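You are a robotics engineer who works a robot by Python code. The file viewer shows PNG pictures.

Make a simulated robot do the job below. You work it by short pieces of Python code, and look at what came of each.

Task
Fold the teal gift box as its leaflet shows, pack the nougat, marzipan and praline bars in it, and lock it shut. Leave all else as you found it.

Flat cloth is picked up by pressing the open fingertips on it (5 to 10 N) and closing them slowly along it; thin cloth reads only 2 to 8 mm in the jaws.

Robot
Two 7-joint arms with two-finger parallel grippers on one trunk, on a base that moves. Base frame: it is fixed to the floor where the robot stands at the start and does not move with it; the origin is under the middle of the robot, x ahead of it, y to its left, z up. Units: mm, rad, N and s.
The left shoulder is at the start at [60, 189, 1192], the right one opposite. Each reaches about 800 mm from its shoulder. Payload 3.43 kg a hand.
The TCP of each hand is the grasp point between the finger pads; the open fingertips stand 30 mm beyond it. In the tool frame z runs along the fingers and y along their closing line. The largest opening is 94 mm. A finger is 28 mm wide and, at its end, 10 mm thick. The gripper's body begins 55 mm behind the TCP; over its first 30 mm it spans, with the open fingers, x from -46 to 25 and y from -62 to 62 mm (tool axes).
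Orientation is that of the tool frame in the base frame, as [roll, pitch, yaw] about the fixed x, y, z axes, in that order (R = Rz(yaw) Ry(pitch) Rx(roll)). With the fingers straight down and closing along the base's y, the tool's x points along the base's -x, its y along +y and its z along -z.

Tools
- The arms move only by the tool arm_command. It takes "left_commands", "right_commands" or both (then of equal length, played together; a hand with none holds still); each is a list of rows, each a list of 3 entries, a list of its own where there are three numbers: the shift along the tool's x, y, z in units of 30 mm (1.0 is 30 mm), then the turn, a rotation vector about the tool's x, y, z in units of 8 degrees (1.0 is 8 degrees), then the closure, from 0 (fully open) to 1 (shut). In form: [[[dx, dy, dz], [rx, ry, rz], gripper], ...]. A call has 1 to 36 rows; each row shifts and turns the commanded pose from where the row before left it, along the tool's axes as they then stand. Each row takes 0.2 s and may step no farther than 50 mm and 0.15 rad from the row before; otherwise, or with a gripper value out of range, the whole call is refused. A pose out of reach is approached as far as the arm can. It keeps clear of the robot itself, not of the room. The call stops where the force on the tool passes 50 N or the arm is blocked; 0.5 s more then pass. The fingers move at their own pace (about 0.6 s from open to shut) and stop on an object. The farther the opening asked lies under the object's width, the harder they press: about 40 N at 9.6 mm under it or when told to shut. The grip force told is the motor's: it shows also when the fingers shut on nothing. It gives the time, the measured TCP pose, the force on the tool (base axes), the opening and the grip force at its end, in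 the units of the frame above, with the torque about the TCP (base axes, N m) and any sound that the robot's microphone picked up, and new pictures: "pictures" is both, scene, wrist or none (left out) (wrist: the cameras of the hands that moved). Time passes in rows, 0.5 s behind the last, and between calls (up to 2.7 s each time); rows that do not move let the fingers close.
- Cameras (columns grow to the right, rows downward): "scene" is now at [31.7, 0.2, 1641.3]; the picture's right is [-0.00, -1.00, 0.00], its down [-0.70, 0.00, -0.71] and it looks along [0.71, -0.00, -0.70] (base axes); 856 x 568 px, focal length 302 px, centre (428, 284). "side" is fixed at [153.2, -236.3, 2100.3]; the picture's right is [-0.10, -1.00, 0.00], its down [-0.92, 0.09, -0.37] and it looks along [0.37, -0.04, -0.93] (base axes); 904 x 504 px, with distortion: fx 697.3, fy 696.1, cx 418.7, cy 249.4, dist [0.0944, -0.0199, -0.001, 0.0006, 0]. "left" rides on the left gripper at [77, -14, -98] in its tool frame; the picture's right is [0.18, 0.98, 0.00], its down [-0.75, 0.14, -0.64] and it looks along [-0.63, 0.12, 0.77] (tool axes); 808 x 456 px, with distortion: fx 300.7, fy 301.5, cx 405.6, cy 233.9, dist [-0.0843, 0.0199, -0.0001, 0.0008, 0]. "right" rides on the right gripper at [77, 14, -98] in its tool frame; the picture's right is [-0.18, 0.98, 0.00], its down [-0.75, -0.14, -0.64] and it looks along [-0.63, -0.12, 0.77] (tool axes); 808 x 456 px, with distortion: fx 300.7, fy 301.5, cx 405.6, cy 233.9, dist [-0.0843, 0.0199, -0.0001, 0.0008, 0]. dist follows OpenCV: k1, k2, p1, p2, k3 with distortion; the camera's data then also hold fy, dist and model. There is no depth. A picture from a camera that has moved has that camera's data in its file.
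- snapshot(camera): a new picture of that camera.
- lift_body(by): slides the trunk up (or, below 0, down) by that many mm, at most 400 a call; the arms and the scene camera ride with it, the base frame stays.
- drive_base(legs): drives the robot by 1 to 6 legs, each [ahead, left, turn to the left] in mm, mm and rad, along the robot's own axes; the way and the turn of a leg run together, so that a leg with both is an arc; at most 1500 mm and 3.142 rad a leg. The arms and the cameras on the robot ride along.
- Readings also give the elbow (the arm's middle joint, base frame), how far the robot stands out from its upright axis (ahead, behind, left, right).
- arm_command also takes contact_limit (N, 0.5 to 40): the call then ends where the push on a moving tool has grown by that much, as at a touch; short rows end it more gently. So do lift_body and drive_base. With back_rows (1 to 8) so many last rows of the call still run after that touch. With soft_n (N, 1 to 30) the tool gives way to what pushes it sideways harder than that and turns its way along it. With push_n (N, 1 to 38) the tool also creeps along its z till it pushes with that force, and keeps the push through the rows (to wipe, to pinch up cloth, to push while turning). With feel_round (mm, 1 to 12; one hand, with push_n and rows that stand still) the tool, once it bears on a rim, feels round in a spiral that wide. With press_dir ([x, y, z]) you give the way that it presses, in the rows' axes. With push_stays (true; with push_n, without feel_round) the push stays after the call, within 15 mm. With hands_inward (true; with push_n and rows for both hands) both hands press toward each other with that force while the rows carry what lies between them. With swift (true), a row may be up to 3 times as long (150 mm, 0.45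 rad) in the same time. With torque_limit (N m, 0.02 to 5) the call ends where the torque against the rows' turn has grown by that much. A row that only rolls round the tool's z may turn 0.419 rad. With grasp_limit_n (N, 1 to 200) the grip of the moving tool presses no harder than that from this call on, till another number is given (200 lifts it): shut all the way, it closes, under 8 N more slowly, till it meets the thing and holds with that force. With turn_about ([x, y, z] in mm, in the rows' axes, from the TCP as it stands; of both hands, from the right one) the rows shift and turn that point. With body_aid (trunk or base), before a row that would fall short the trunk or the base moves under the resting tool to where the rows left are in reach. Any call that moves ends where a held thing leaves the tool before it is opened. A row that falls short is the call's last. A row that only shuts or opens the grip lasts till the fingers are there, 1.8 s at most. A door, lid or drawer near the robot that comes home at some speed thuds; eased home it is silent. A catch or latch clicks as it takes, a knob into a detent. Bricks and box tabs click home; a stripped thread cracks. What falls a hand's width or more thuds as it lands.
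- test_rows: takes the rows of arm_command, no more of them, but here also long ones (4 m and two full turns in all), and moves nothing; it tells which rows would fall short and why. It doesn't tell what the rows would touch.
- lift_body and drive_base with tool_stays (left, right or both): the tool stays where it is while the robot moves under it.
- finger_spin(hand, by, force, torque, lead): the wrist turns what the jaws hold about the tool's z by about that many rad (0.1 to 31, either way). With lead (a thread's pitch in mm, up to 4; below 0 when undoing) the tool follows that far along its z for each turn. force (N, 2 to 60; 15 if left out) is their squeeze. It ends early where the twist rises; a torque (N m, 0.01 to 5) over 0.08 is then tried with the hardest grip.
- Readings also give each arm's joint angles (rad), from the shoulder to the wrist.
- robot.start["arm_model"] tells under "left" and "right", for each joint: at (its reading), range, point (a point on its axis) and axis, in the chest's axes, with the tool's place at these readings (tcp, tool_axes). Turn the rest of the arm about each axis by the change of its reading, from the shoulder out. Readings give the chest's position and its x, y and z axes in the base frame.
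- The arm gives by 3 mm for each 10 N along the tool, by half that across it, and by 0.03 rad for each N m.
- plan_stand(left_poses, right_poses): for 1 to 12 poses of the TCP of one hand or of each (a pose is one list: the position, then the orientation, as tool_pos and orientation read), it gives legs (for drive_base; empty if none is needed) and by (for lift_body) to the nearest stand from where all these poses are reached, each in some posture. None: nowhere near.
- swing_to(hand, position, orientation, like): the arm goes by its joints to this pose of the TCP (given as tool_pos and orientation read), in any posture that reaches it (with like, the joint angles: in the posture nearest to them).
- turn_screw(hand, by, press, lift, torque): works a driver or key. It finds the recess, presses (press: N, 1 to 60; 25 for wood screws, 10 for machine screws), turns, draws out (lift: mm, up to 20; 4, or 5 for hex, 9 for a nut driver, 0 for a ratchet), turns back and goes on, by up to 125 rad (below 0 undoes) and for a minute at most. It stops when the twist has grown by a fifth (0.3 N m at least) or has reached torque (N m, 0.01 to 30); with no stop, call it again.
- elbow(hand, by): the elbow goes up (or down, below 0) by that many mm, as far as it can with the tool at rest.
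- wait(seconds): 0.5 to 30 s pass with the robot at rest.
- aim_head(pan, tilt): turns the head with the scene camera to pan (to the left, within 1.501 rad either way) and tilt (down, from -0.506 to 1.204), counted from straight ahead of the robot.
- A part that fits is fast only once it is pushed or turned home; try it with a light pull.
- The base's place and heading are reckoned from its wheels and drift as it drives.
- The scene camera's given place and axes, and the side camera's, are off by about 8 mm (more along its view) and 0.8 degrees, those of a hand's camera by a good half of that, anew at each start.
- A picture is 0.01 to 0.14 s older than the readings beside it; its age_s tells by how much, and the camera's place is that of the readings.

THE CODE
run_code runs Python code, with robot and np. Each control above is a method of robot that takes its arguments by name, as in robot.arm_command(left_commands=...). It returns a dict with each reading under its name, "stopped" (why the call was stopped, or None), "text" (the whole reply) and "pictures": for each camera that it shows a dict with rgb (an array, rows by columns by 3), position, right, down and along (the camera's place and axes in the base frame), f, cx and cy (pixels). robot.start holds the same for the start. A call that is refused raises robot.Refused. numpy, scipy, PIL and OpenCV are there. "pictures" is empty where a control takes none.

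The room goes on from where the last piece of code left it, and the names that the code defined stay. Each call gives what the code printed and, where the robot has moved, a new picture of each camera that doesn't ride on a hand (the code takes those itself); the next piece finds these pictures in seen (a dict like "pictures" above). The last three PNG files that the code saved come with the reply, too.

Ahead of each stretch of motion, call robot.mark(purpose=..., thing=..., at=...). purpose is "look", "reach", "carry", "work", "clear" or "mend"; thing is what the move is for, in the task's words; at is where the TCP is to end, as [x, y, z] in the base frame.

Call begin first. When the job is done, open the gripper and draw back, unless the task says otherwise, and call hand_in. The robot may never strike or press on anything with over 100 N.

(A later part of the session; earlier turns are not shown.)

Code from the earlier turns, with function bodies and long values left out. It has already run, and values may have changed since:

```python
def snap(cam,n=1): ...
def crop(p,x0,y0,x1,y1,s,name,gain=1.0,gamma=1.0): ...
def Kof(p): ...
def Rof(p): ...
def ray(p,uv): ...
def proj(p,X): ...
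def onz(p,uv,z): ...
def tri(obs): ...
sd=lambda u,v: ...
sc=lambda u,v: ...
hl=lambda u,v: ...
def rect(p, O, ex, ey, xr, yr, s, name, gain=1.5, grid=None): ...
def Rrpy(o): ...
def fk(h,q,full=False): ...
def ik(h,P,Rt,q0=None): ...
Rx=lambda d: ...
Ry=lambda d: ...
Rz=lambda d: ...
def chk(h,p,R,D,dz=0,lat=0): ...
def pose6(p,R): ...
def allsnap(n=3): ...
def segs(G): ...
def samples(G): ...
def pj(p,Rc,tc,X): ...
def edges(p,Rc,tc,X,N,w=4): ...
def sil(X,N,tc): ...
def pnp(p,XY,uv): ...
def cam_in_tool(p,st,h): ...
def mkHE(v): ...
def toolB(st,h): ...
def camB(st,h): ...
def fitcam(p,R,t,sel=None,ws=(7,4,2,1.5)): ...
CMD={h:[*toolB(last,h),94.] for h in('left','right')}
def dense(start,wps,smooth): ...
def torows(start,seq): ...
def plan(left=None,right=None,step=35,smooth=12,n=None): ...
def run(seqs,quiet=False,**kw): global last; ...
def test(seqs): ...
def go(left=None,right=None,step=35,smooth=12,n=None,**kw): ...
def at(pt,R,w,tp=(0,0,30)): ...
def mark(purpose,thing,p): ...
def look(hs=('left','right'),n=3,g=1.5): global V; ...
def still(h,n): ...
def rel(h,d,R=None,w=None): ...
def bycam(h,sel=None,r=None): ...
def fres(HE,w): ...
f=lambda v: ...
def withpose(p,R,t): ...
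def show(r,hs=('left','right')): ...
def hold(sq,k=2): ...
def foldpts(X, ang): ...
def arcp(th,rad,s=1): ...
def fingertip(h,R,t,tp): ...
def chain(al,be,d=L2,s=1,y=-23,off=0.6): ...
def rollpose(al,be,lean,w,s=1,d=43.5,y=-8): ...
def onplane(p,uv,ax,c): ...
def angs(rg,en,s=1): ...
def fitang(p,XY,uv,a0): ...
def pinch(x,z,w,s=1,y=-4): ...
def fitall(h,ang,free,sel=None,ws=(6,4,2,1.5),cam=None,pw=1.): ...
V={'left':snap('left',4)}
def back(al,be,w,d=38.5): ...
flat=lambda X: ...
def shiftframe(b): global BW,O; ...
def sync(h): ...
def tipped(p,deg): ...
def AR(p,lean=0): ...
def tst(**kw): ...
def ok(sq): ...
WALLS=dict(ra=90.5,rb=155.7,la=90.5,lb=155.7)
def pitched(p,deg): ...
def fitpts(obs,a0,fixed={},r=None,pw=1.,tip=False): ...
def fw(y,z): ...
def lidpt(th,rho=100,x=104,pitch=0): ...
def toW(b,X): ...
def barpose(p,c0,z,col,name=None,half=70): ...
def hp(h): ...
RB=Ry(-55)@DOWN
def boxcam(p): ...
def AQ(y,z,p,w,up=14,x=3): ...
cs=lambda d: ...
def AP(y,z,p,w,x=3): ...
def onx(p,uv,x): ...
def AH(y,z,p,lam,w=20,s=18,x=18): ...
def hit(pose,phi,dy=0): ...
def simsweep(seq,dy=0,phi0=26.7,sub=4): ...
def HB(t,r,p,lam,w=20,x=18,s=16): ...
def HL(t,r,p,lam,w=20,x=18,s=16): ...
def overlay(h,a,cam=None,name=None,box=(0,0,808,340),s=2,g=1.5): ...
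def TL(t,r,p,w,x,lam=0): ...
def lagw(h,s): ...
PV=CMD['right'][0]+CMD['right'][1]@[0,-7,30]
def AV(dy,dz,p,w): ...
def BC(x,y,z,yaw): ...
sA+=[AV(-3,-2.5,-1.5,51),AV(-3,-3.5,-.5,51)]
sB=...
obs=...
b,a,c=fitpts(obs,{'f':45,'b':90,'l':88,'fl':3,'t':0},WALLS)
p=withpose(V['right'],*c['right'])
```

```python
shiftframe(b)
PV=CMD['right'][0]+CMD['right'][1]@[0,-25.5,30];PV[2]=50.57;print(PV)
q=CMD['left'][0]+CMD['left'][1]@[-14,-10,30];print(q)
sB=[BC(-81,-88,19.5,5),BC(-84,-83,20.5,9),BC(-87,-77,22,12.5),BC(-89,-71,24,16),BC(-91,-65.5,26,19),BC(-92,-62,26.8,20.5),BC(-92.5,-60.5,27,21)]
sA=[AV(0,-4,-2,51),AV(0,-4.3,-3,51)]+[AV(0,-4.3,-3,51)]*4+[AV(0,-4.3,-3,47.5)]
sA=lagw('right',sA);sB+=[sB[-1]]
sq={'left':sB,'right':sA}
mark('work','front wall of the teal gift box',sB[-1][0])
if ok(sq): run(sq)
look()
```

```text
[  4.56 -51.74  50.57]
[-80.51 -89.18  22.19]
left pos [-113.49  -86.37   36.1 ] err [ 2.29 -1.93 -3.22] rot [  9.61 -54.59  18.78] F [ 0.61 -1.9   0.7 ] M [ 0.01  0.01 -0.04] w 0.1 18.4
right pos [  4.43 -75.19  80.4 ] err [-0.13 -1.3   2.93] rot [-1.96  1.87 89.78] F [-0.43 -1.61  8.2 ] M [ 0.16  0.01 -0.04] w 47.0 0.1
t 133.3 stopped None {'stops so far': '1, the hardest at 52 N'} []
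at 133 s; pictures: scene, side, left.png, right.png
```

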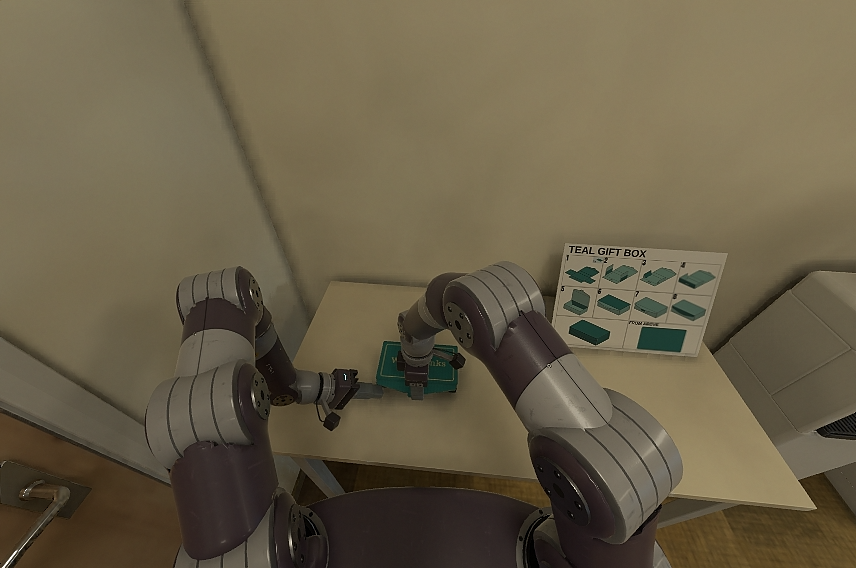

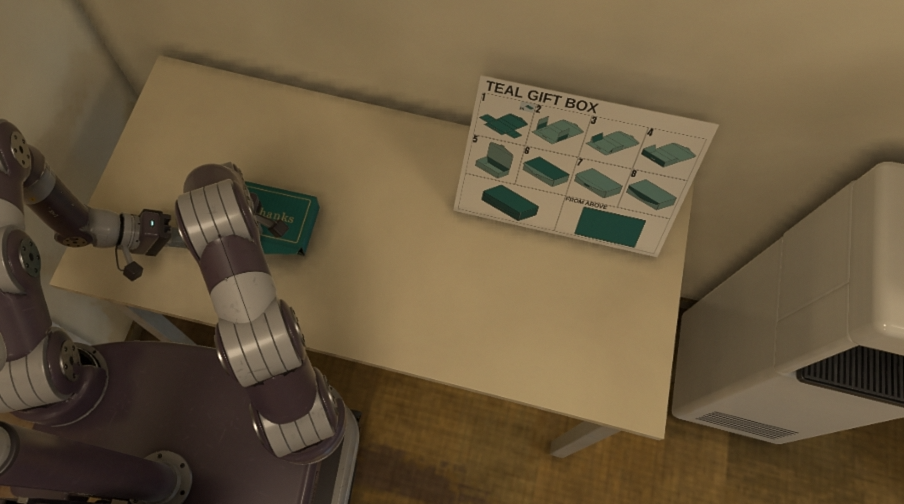

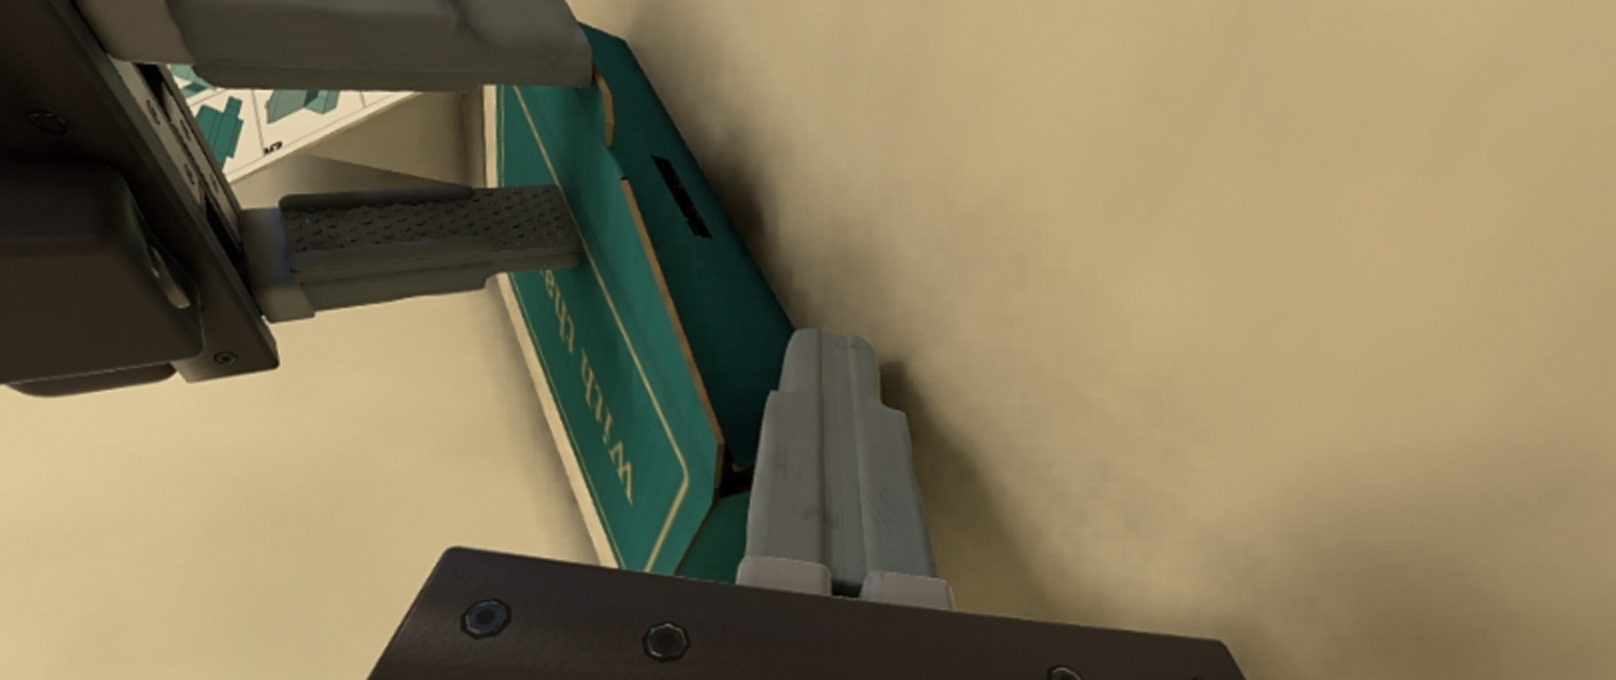

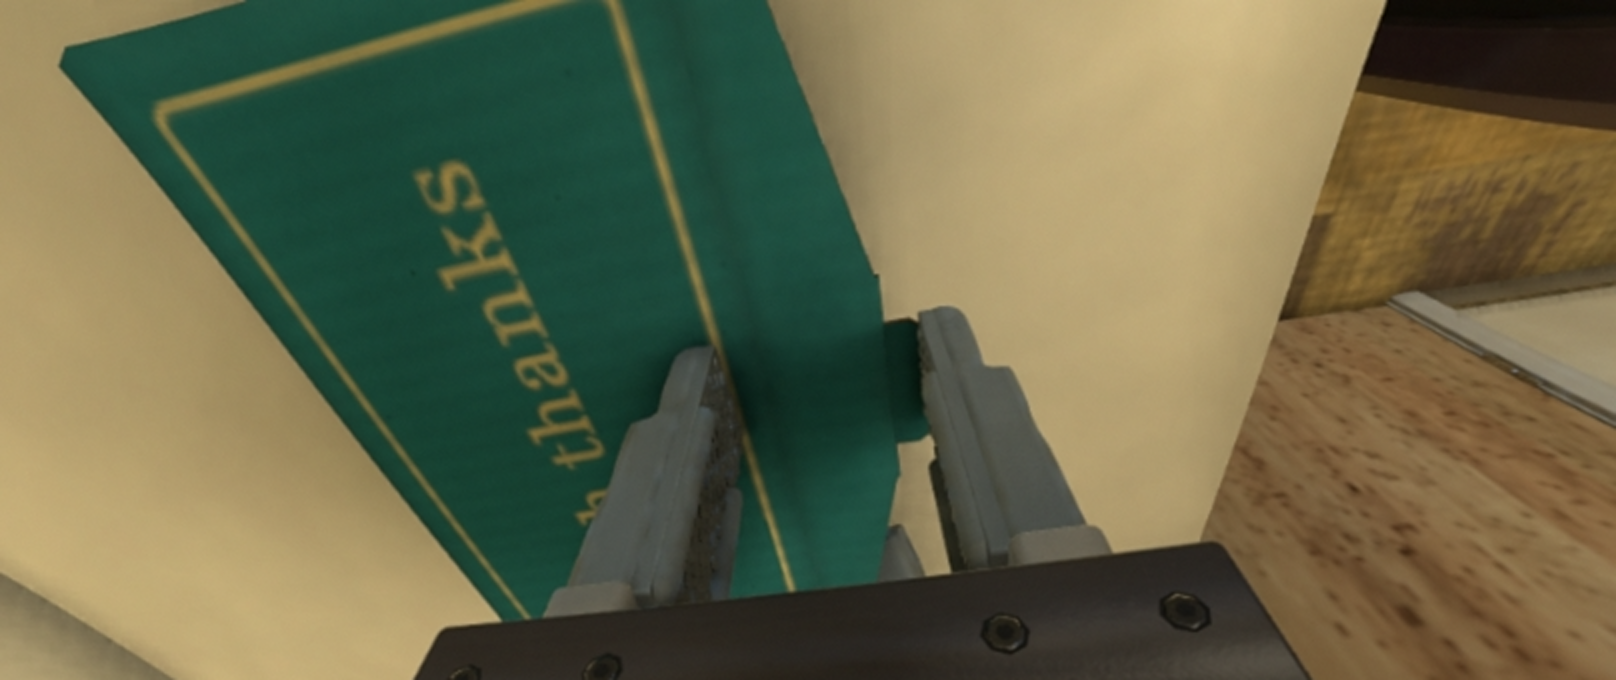

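```python
obs={'right':[((18,252),(884,321)),((30,251),(874,275)),((-18,252),(897,443)),((-30,251),(897,479)),((104,107),(65,49)),((102,105.5),(59,65))],
'left':[((102,-56),(626,41)),((-102,-103),(737,469)),((-149.5,-54.1),(720,498)),((-13.5,263.5),(598,70)),((-18,252),(609,143)),((-30,251),(625,181)),((-97.5,233.5),(722,440)),((-104,219),(717,490))]}
b,a,c=fitpts(obs,{'f':80,'b':90,'l':88,'fl':3,'t':0},WALLS)
for tp in ((0,-23.5,30),(0,23.5,30)): print(fingertip('right',*c['right'],tp))
print(foldpts([[0,y,.6] for y in (105.5,220,251,264,-103)],a))
print(fingertip('left',*c['left'],(-14,-10,30)))
p=withpose(V['left'],*c['left']);fw=np.radians(a['f']);nw=np.array([0,-np.sin(fw),-np.cos(fw)])
for u in [(651,157),(668,158),(693,238),(711,237)]:
    o,v=ray(p,hl(*u));print(o+v*((np.array([0,-56,.6])+.6*nw-o)@nw)/(v@nw))
overlay('left',a,c['left'],box=(230,0,430,280),s=5,g=2.4)
```

```text
blank x,y,yaw,z,pitch,roll [ 0.31  0.72 -0.61 -0.   -0.    0.  ] {'f': 76.3, 'b': 94.2, 'l': 85.4, 'fl': -2.2, 't': -7.4} res [ 0.   1.3  0.   0.6  0.3 -0.2  0.4 -1.6 -2.8  0.2  2.6 -0.2  0.1  0.3  0.6  0.5 -1.3 -1.3  0.6  5.8 -0.5 -2.9 -0.3 -4.4 -0.6  0.1  1.   1.8]
right tcp in blank [  5.57 -76.49  81.65]
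left tcp in blank [-113.26  -87.06   36.83]
[  5.52 -54.22  50.73]
[   5.85 -101.18   52.63]
[[   0.     52.34   49.96]
 [   0.    -62.16   50.65]
 [   0.    -93.13   52.01]
 [   0.   -105.93   54.25]
 [   0.    -67.11   46.27]]
[-89.95 -63.1   27.95]
[ 19.14 -61.66  21.33]
[ 21.17 -59.88  14.03]
[-20.18 -61.88  22.21]
[-18.21 -60.02  14.61]
at 133 s; pictures: left_ov.png
```

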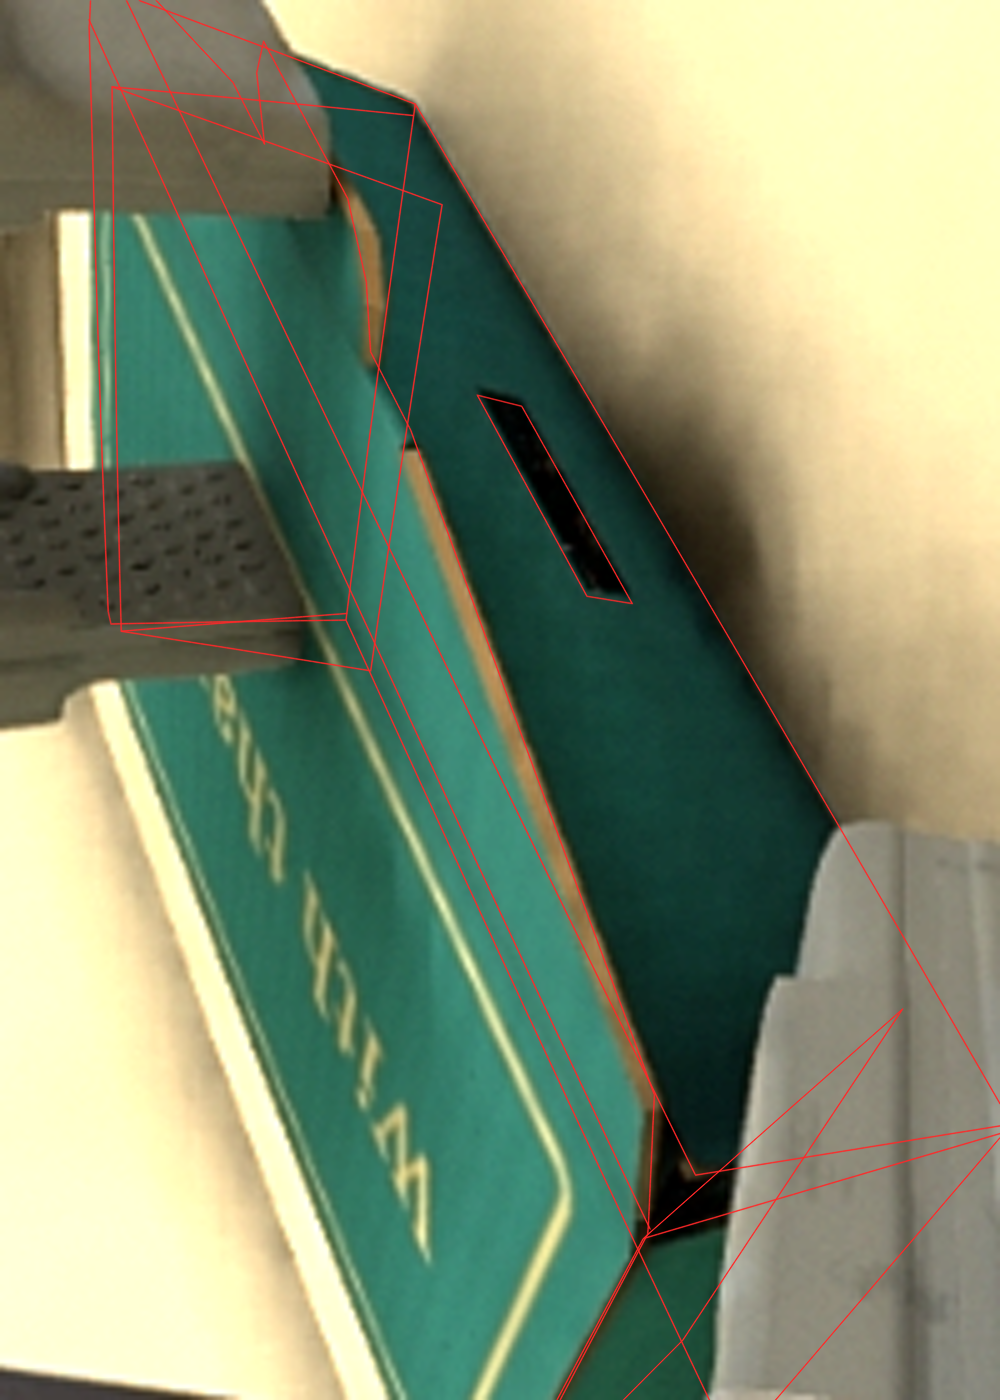

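```python
sA=lagw('right',[AV(0,-4.3,1,47.5),AV(0,-4.3,6,47.5),AV(0,-4.3,11,47.5),AV(0,-4.3,15,47.5),AV(0,-4.3,18.5,44),AV(0,-4.3,21,40.7),AV(0,-4.2,28,37.4)])
sq={'right':sA,'left':plan(left=[rel('left',[0,5.5,0])],n=4)['left']}
sq['left']+=[sq['left'][-1]]*(len(sA)-4)
mark('work','tab of the teal gift box',sA[-1][0])
if ok(sq): run(sq)
look()
```

```text
left pos [-113.2   -79.44   36.1 ] err [ 2.58 -0.51 -3.22] rot [  9.65 -54.64  18.83] F [-0.19 -0.38 -0.2 ] M [-0.01 -0.    0.  ] w 0.1 18.5
right pos [  4.38 -82.87  67.6 ] err [-0.18 -0.53  3.52] rot [ 22.56 -22.47  87.71] F [ 1.   -0.83  9.4 ] M [ 0.17 -0.05 -0.06] w 37.7 1.9
t 135.3 stopped None {'stops so far': '1, the hardest at 52 N'} []
at 135 s; pictures: scene, side, left.png, right.png
```

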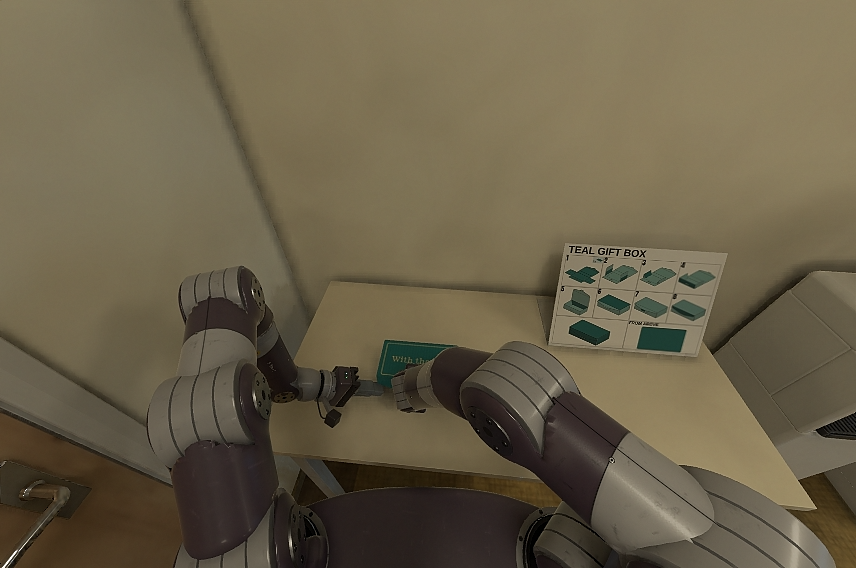

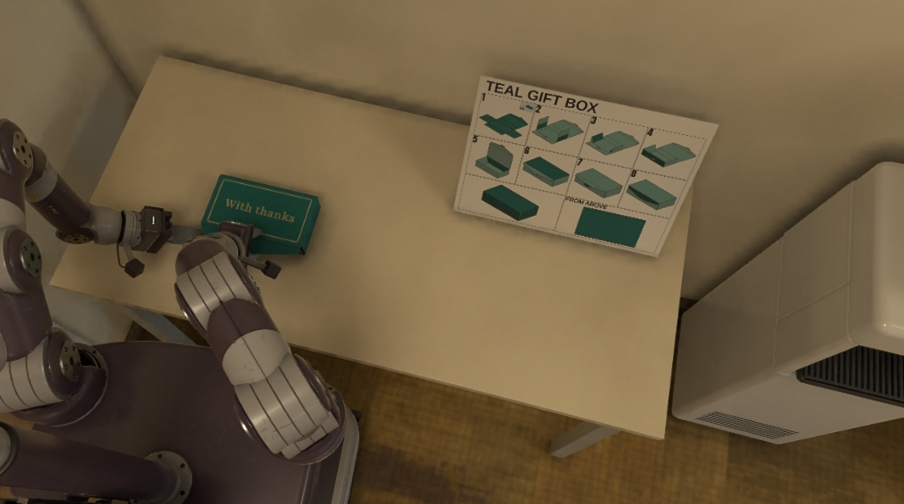

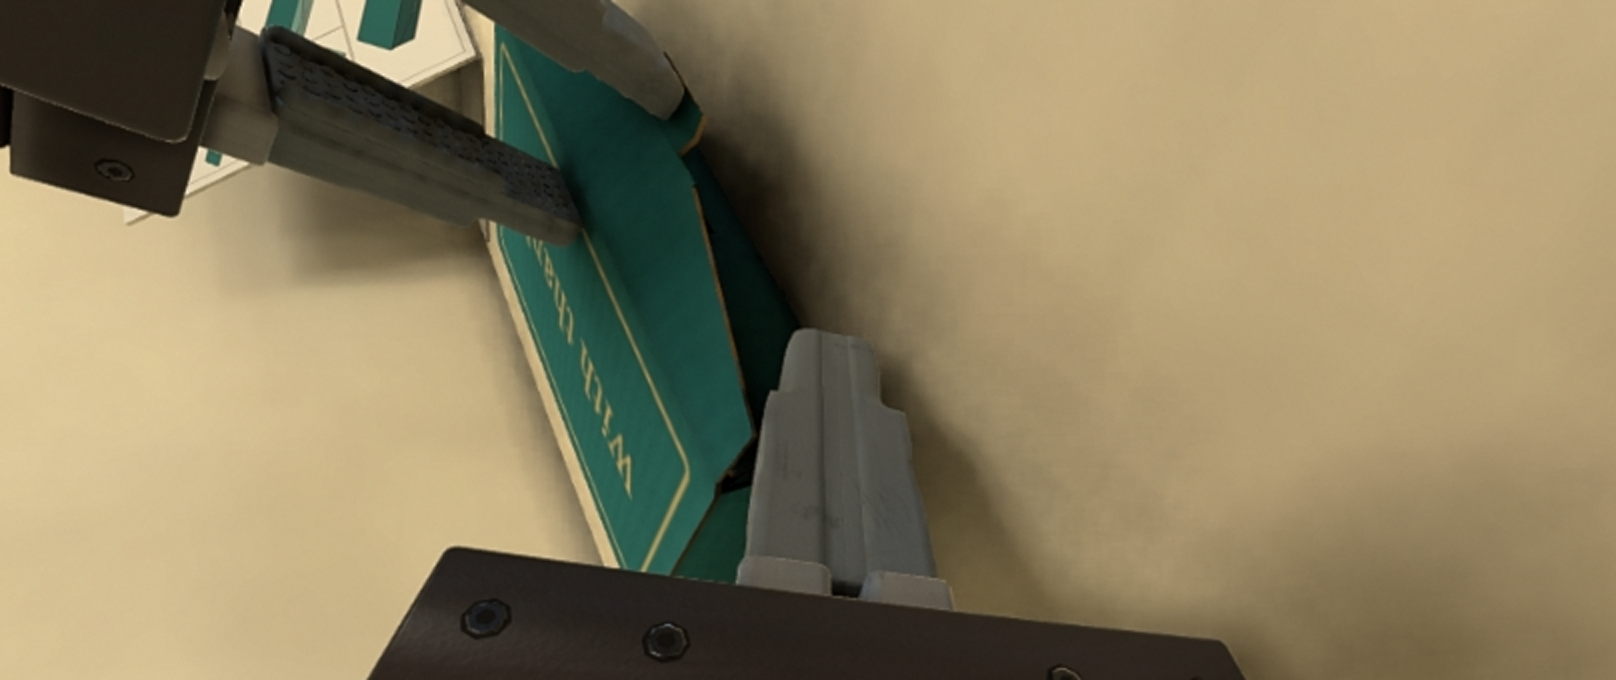

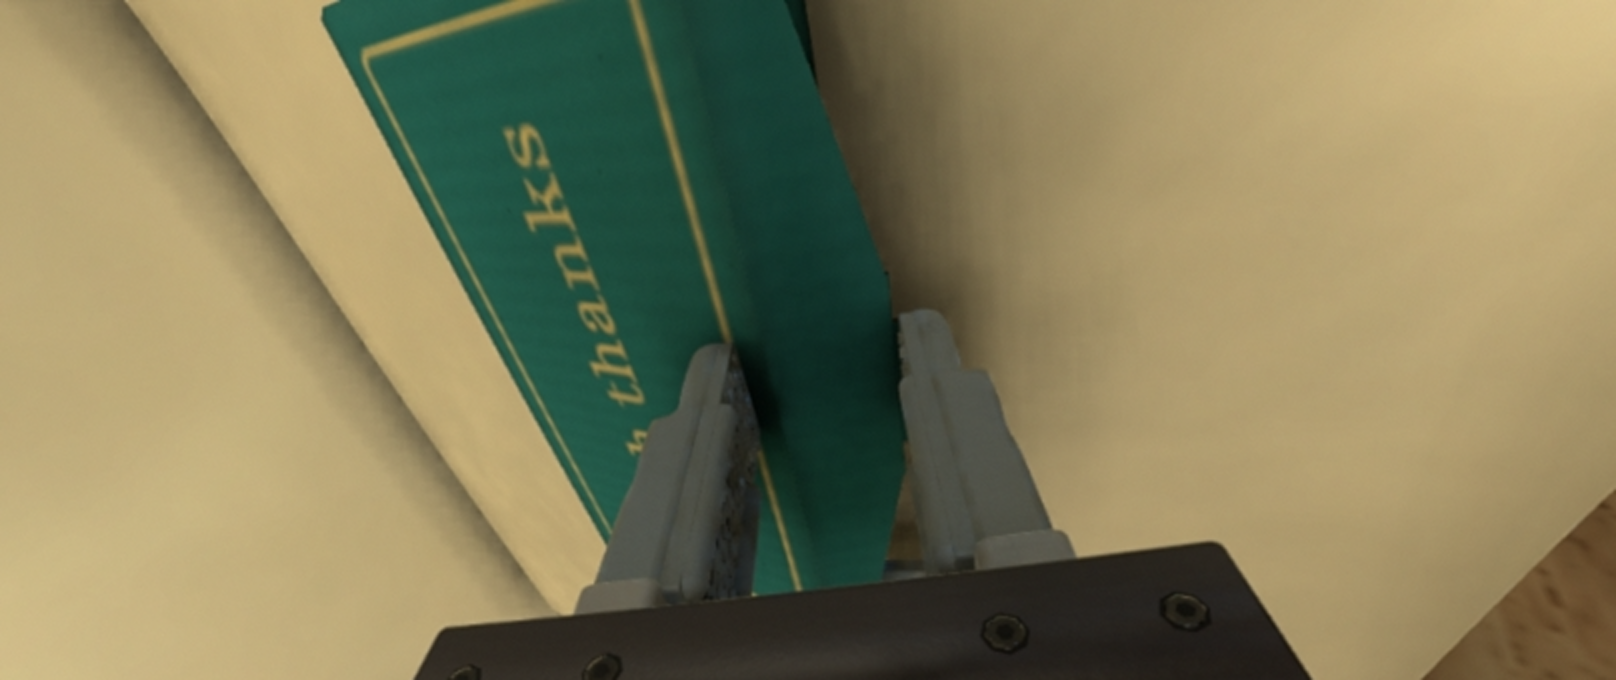

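```python
crop(V['left'],240,0,420,160,8,'l.png',2.4)
obs={'right':[((30,251),(886,271)),((102,105.5),(320,19))],
'left':[((-149.5,-54.1),(720,494)),((-13.5,263.5),(702,118)),((13.5,263.5),(666,53)),((-18,252),(683,155)),((-30,251),(695,188)),((-97.5,233.5),(753,436)),((-104,219),(718,484))]}
b,a,c=fitpts(obs,{'b':90,'l':88,'fl':30,'t':10},dict(WALLS,f=88))
for tp in ((0,-18.8,30),(0,18.8,30)): print(fingertip('right',*c['right'],tp))
print(foldpts([[0,y,.6] for y in (105.5,220,251,264,-103)],a))
print(fingertip('left',*c['left'],(-14,-10,30)))
overlay('left',a,c['left'],box=(230,0,430,280),s=5,g=2.4)
```

```text
blank x,y,yaw,z,pitch,roll [ 2.07  4.3  -1.06 -0.    0.   -0.  ] {'b': 95.6, 'l': 83.8, 'fl': 39.0, 't': -8.5} res [-0.6  0.   0.5 -0.2 -1.1 -0.7  0.6 -2.4  0.4  1.  -0.6  0.6  0.5  0.1 -0.6 -1.3  0.5  2.5]
right tcp in blank [  4.56 -85.94  66.08]
left tcp in blank [-113.9   -87.18   37.36]
[  4.05 -55.08  48.72]
[  4.43 -88.1   30.74]
[[  0.    51.19  49.87]
 [  0.   -63.31  51.14]
 [  0.   -87.6   31.89]
 [  0.   -98.87  25.4 ]
 [  0.   -57.64  47.57]]
[-90.65 -63.17  28.46]
at 135 s; pictures: l.png, left_ov.png
```

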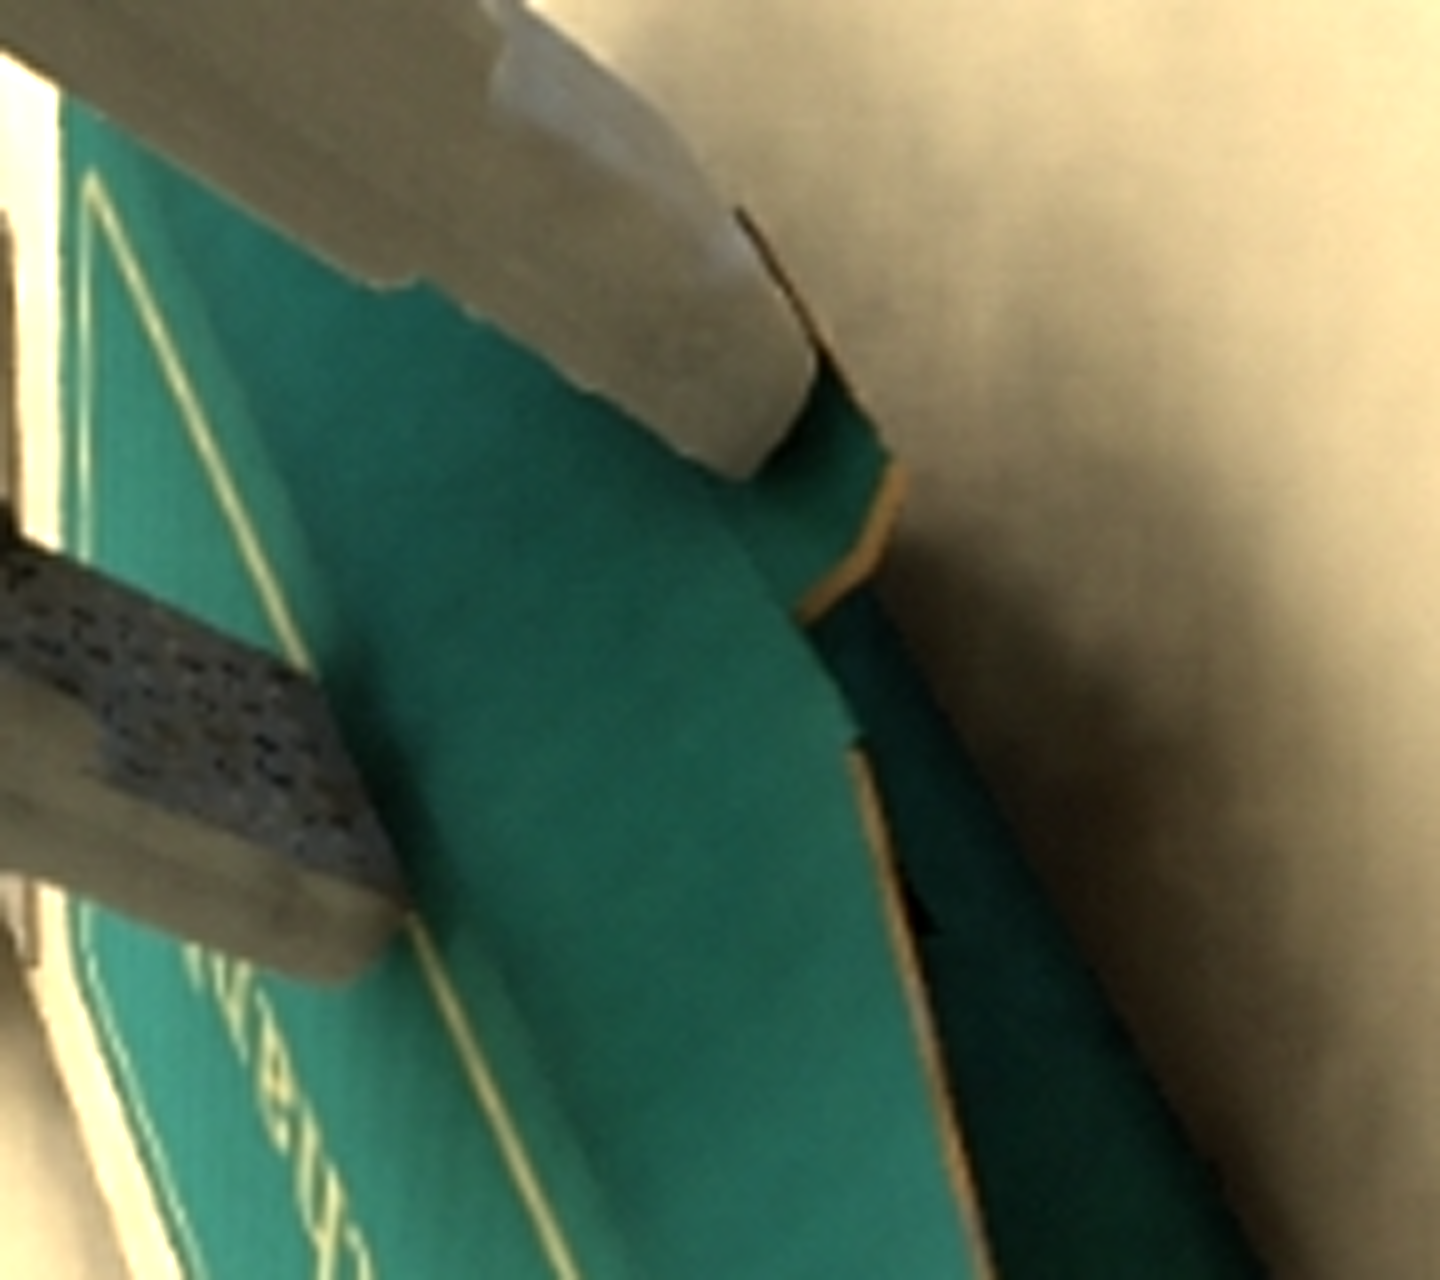

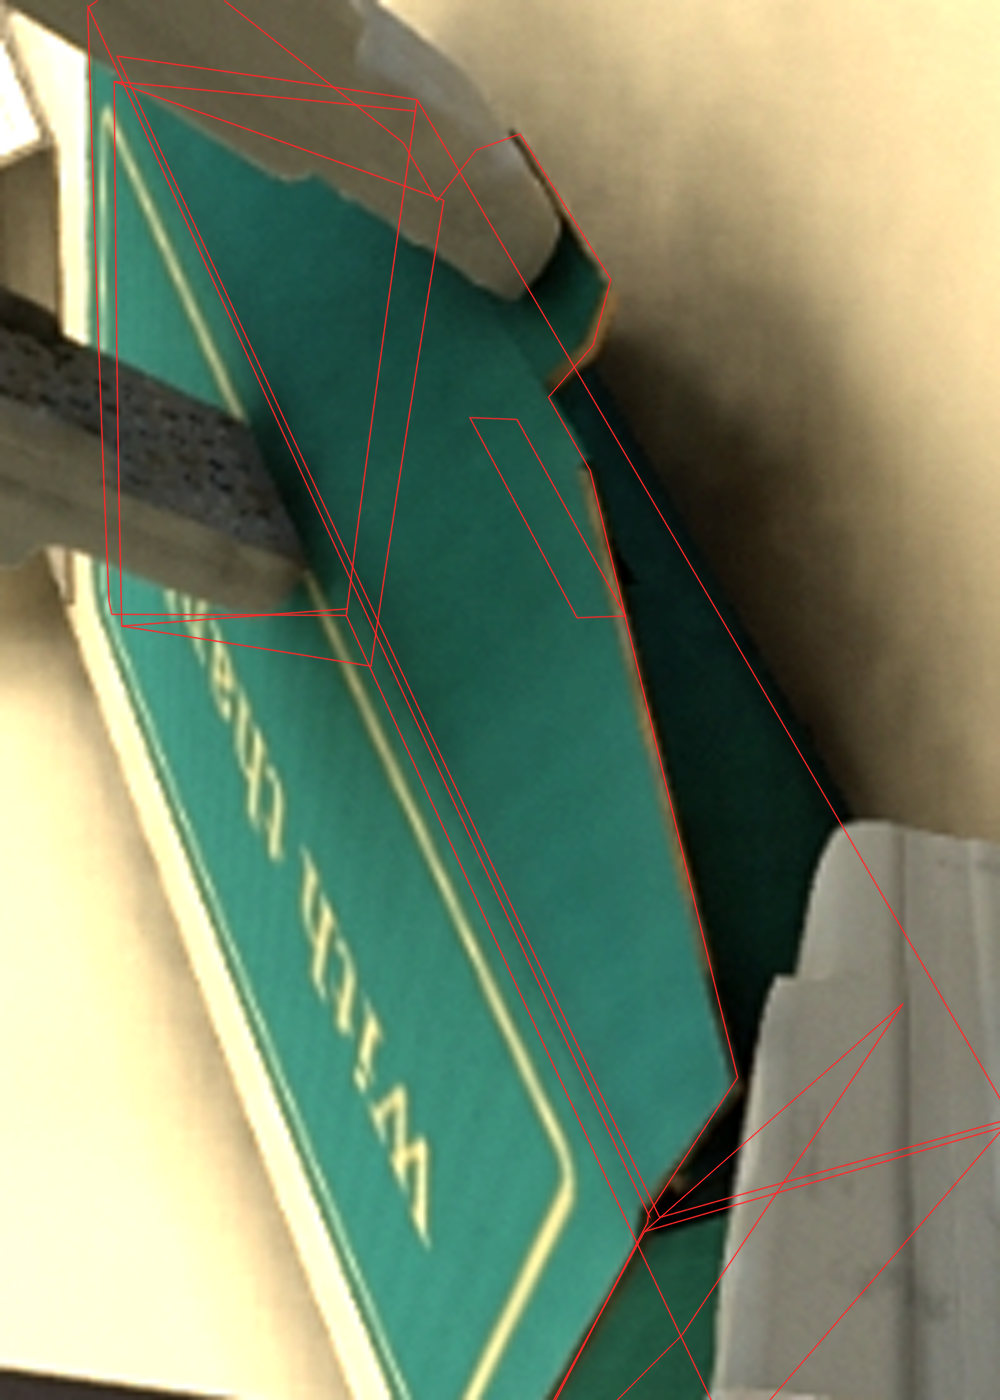

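```python
p=withpose(V['right'],*c['right']);print([onz(p,hl(*u),50.5) for u in [(364,53),(634,2),(727,340),(797,588),(320,19),(608,535)]])
p=withpose(V['left'],*c['left']);print([onz(p,hl(*u),50.5) for u in [(503,42),(689,471),(584,232)]])
for h,us in(('right',[(364,53),(634,2),(727,340),(797,588),(320,19),(608,535)]),('left',[(503,42),(689,471),(584,232),(718,484)])):
    print(h,[onz(hp(h),hl(*u),50.3) for u in us])
crop(seen['side'],170,150,350,290,7,'side.png',1.6)
```

```text
[array([92.74, 38.64, 50.5 ]), array([ 87.43, -54.37,  50.5 ]), array([ 19.35, -53.18,  50.5 ]), array([-77.21, -51.45,  50.5 ]), array([101.91,  50.5 ,  50.5 ]), array([-86.89,  47.38,  50.5 ])]
[array([ 95.57, -53.73,  50.5 ]), array([-91.25, -48.69,  50.5 ]), array([ -3.93, -50.96,  50.5 ])]
right [array([96.18, 43.56, 50.3 ]), array([ 89.1 , -51.34,  50.3 ]), array([ 20.1 , -49.06,  50.3 ]), array([-77.39, -45.81,  50.3 ]), array([105.74,  55.59,  50.3 ]), array([-85.91,  54.88,  50.3 ])]
left [array([ 87.53, -53.08,  50.3 ]), array([-93.4, -46.3,  50.3]), array([ -9.04, -49.38,  50.3 ]), array([-104.29,  -58.57,   50.3 ])]
at 135 s; pictures: side.png
```

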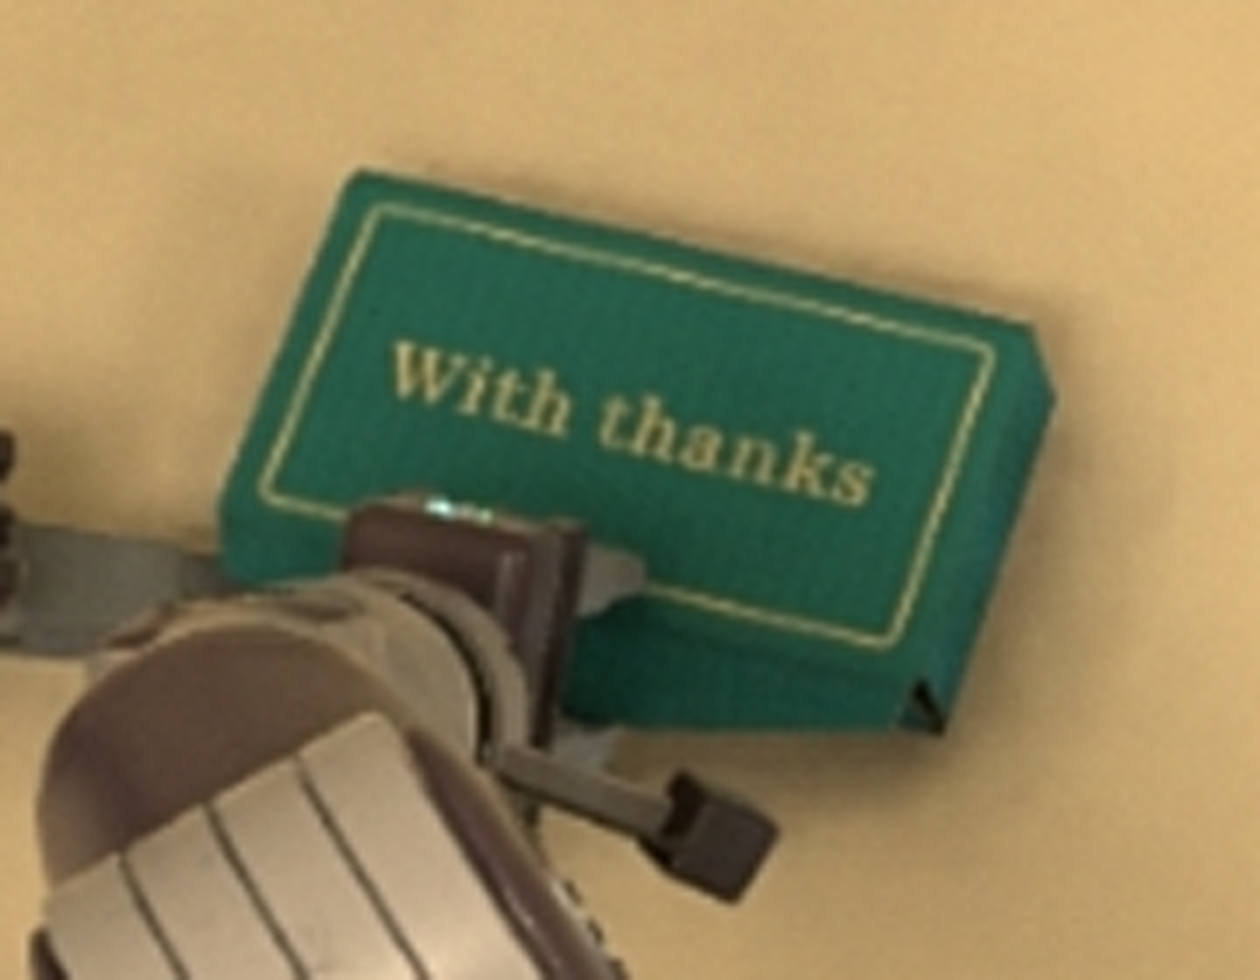

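```python
shiftframe([1.8,2.7,-2.0])
PV=CMD['right'][0]+CMD['right'][1]@[0,-CMD['right'][2]/2,30];PV[2]=50.57;print(PV)
q=CMD['left'][0]+CMD['left'][1]@[-14,-10,30];print(q)
sA=lagw('right',[AV(0,-5.5,24,37.4),AV(0,-6,18,37.4),AV(0,-6.3,12,41),AV(0,-6.3,7,44.7),AV(0,-6.3,4,48.4)])
sB=[tuple(CMD['left'])]*2+plan(left=[rel('left',[0,.8,10.5])],n=4)['left']
sq={'right':sA,'left':sB}
mark('mend','tab of the teal gift box',sA[-1][0])
if ok(sq): run(hold(sq,1))
look()
```

```text
[  4.66 -54.32  50.57]
[-92.23 -60.96  30.3 ]
left pos [-111.99  -84.81   47.2 ] err [ 2.66  0.08 -2.62] rot [ 10.56 -54.53  20.7 ] F [-0.45 -1.12 -0.6 ] M [-0.04  0.03  0.01] w 0.1 17.9
right pos [  6.58 -78.79  77.9 ] err [1.92 1.75 5.39] rot [ 4.57 -3.85 89.98] F [ 0.93  3.31 10.7 ] M [ 0.41 -0.1   0.01] w 48.6 1.9
t 136.8 stopped None {'stops so far': '1, the hardest at 52 N'} []
at 137 s; pictures: scene, side, left.png, right.png
```

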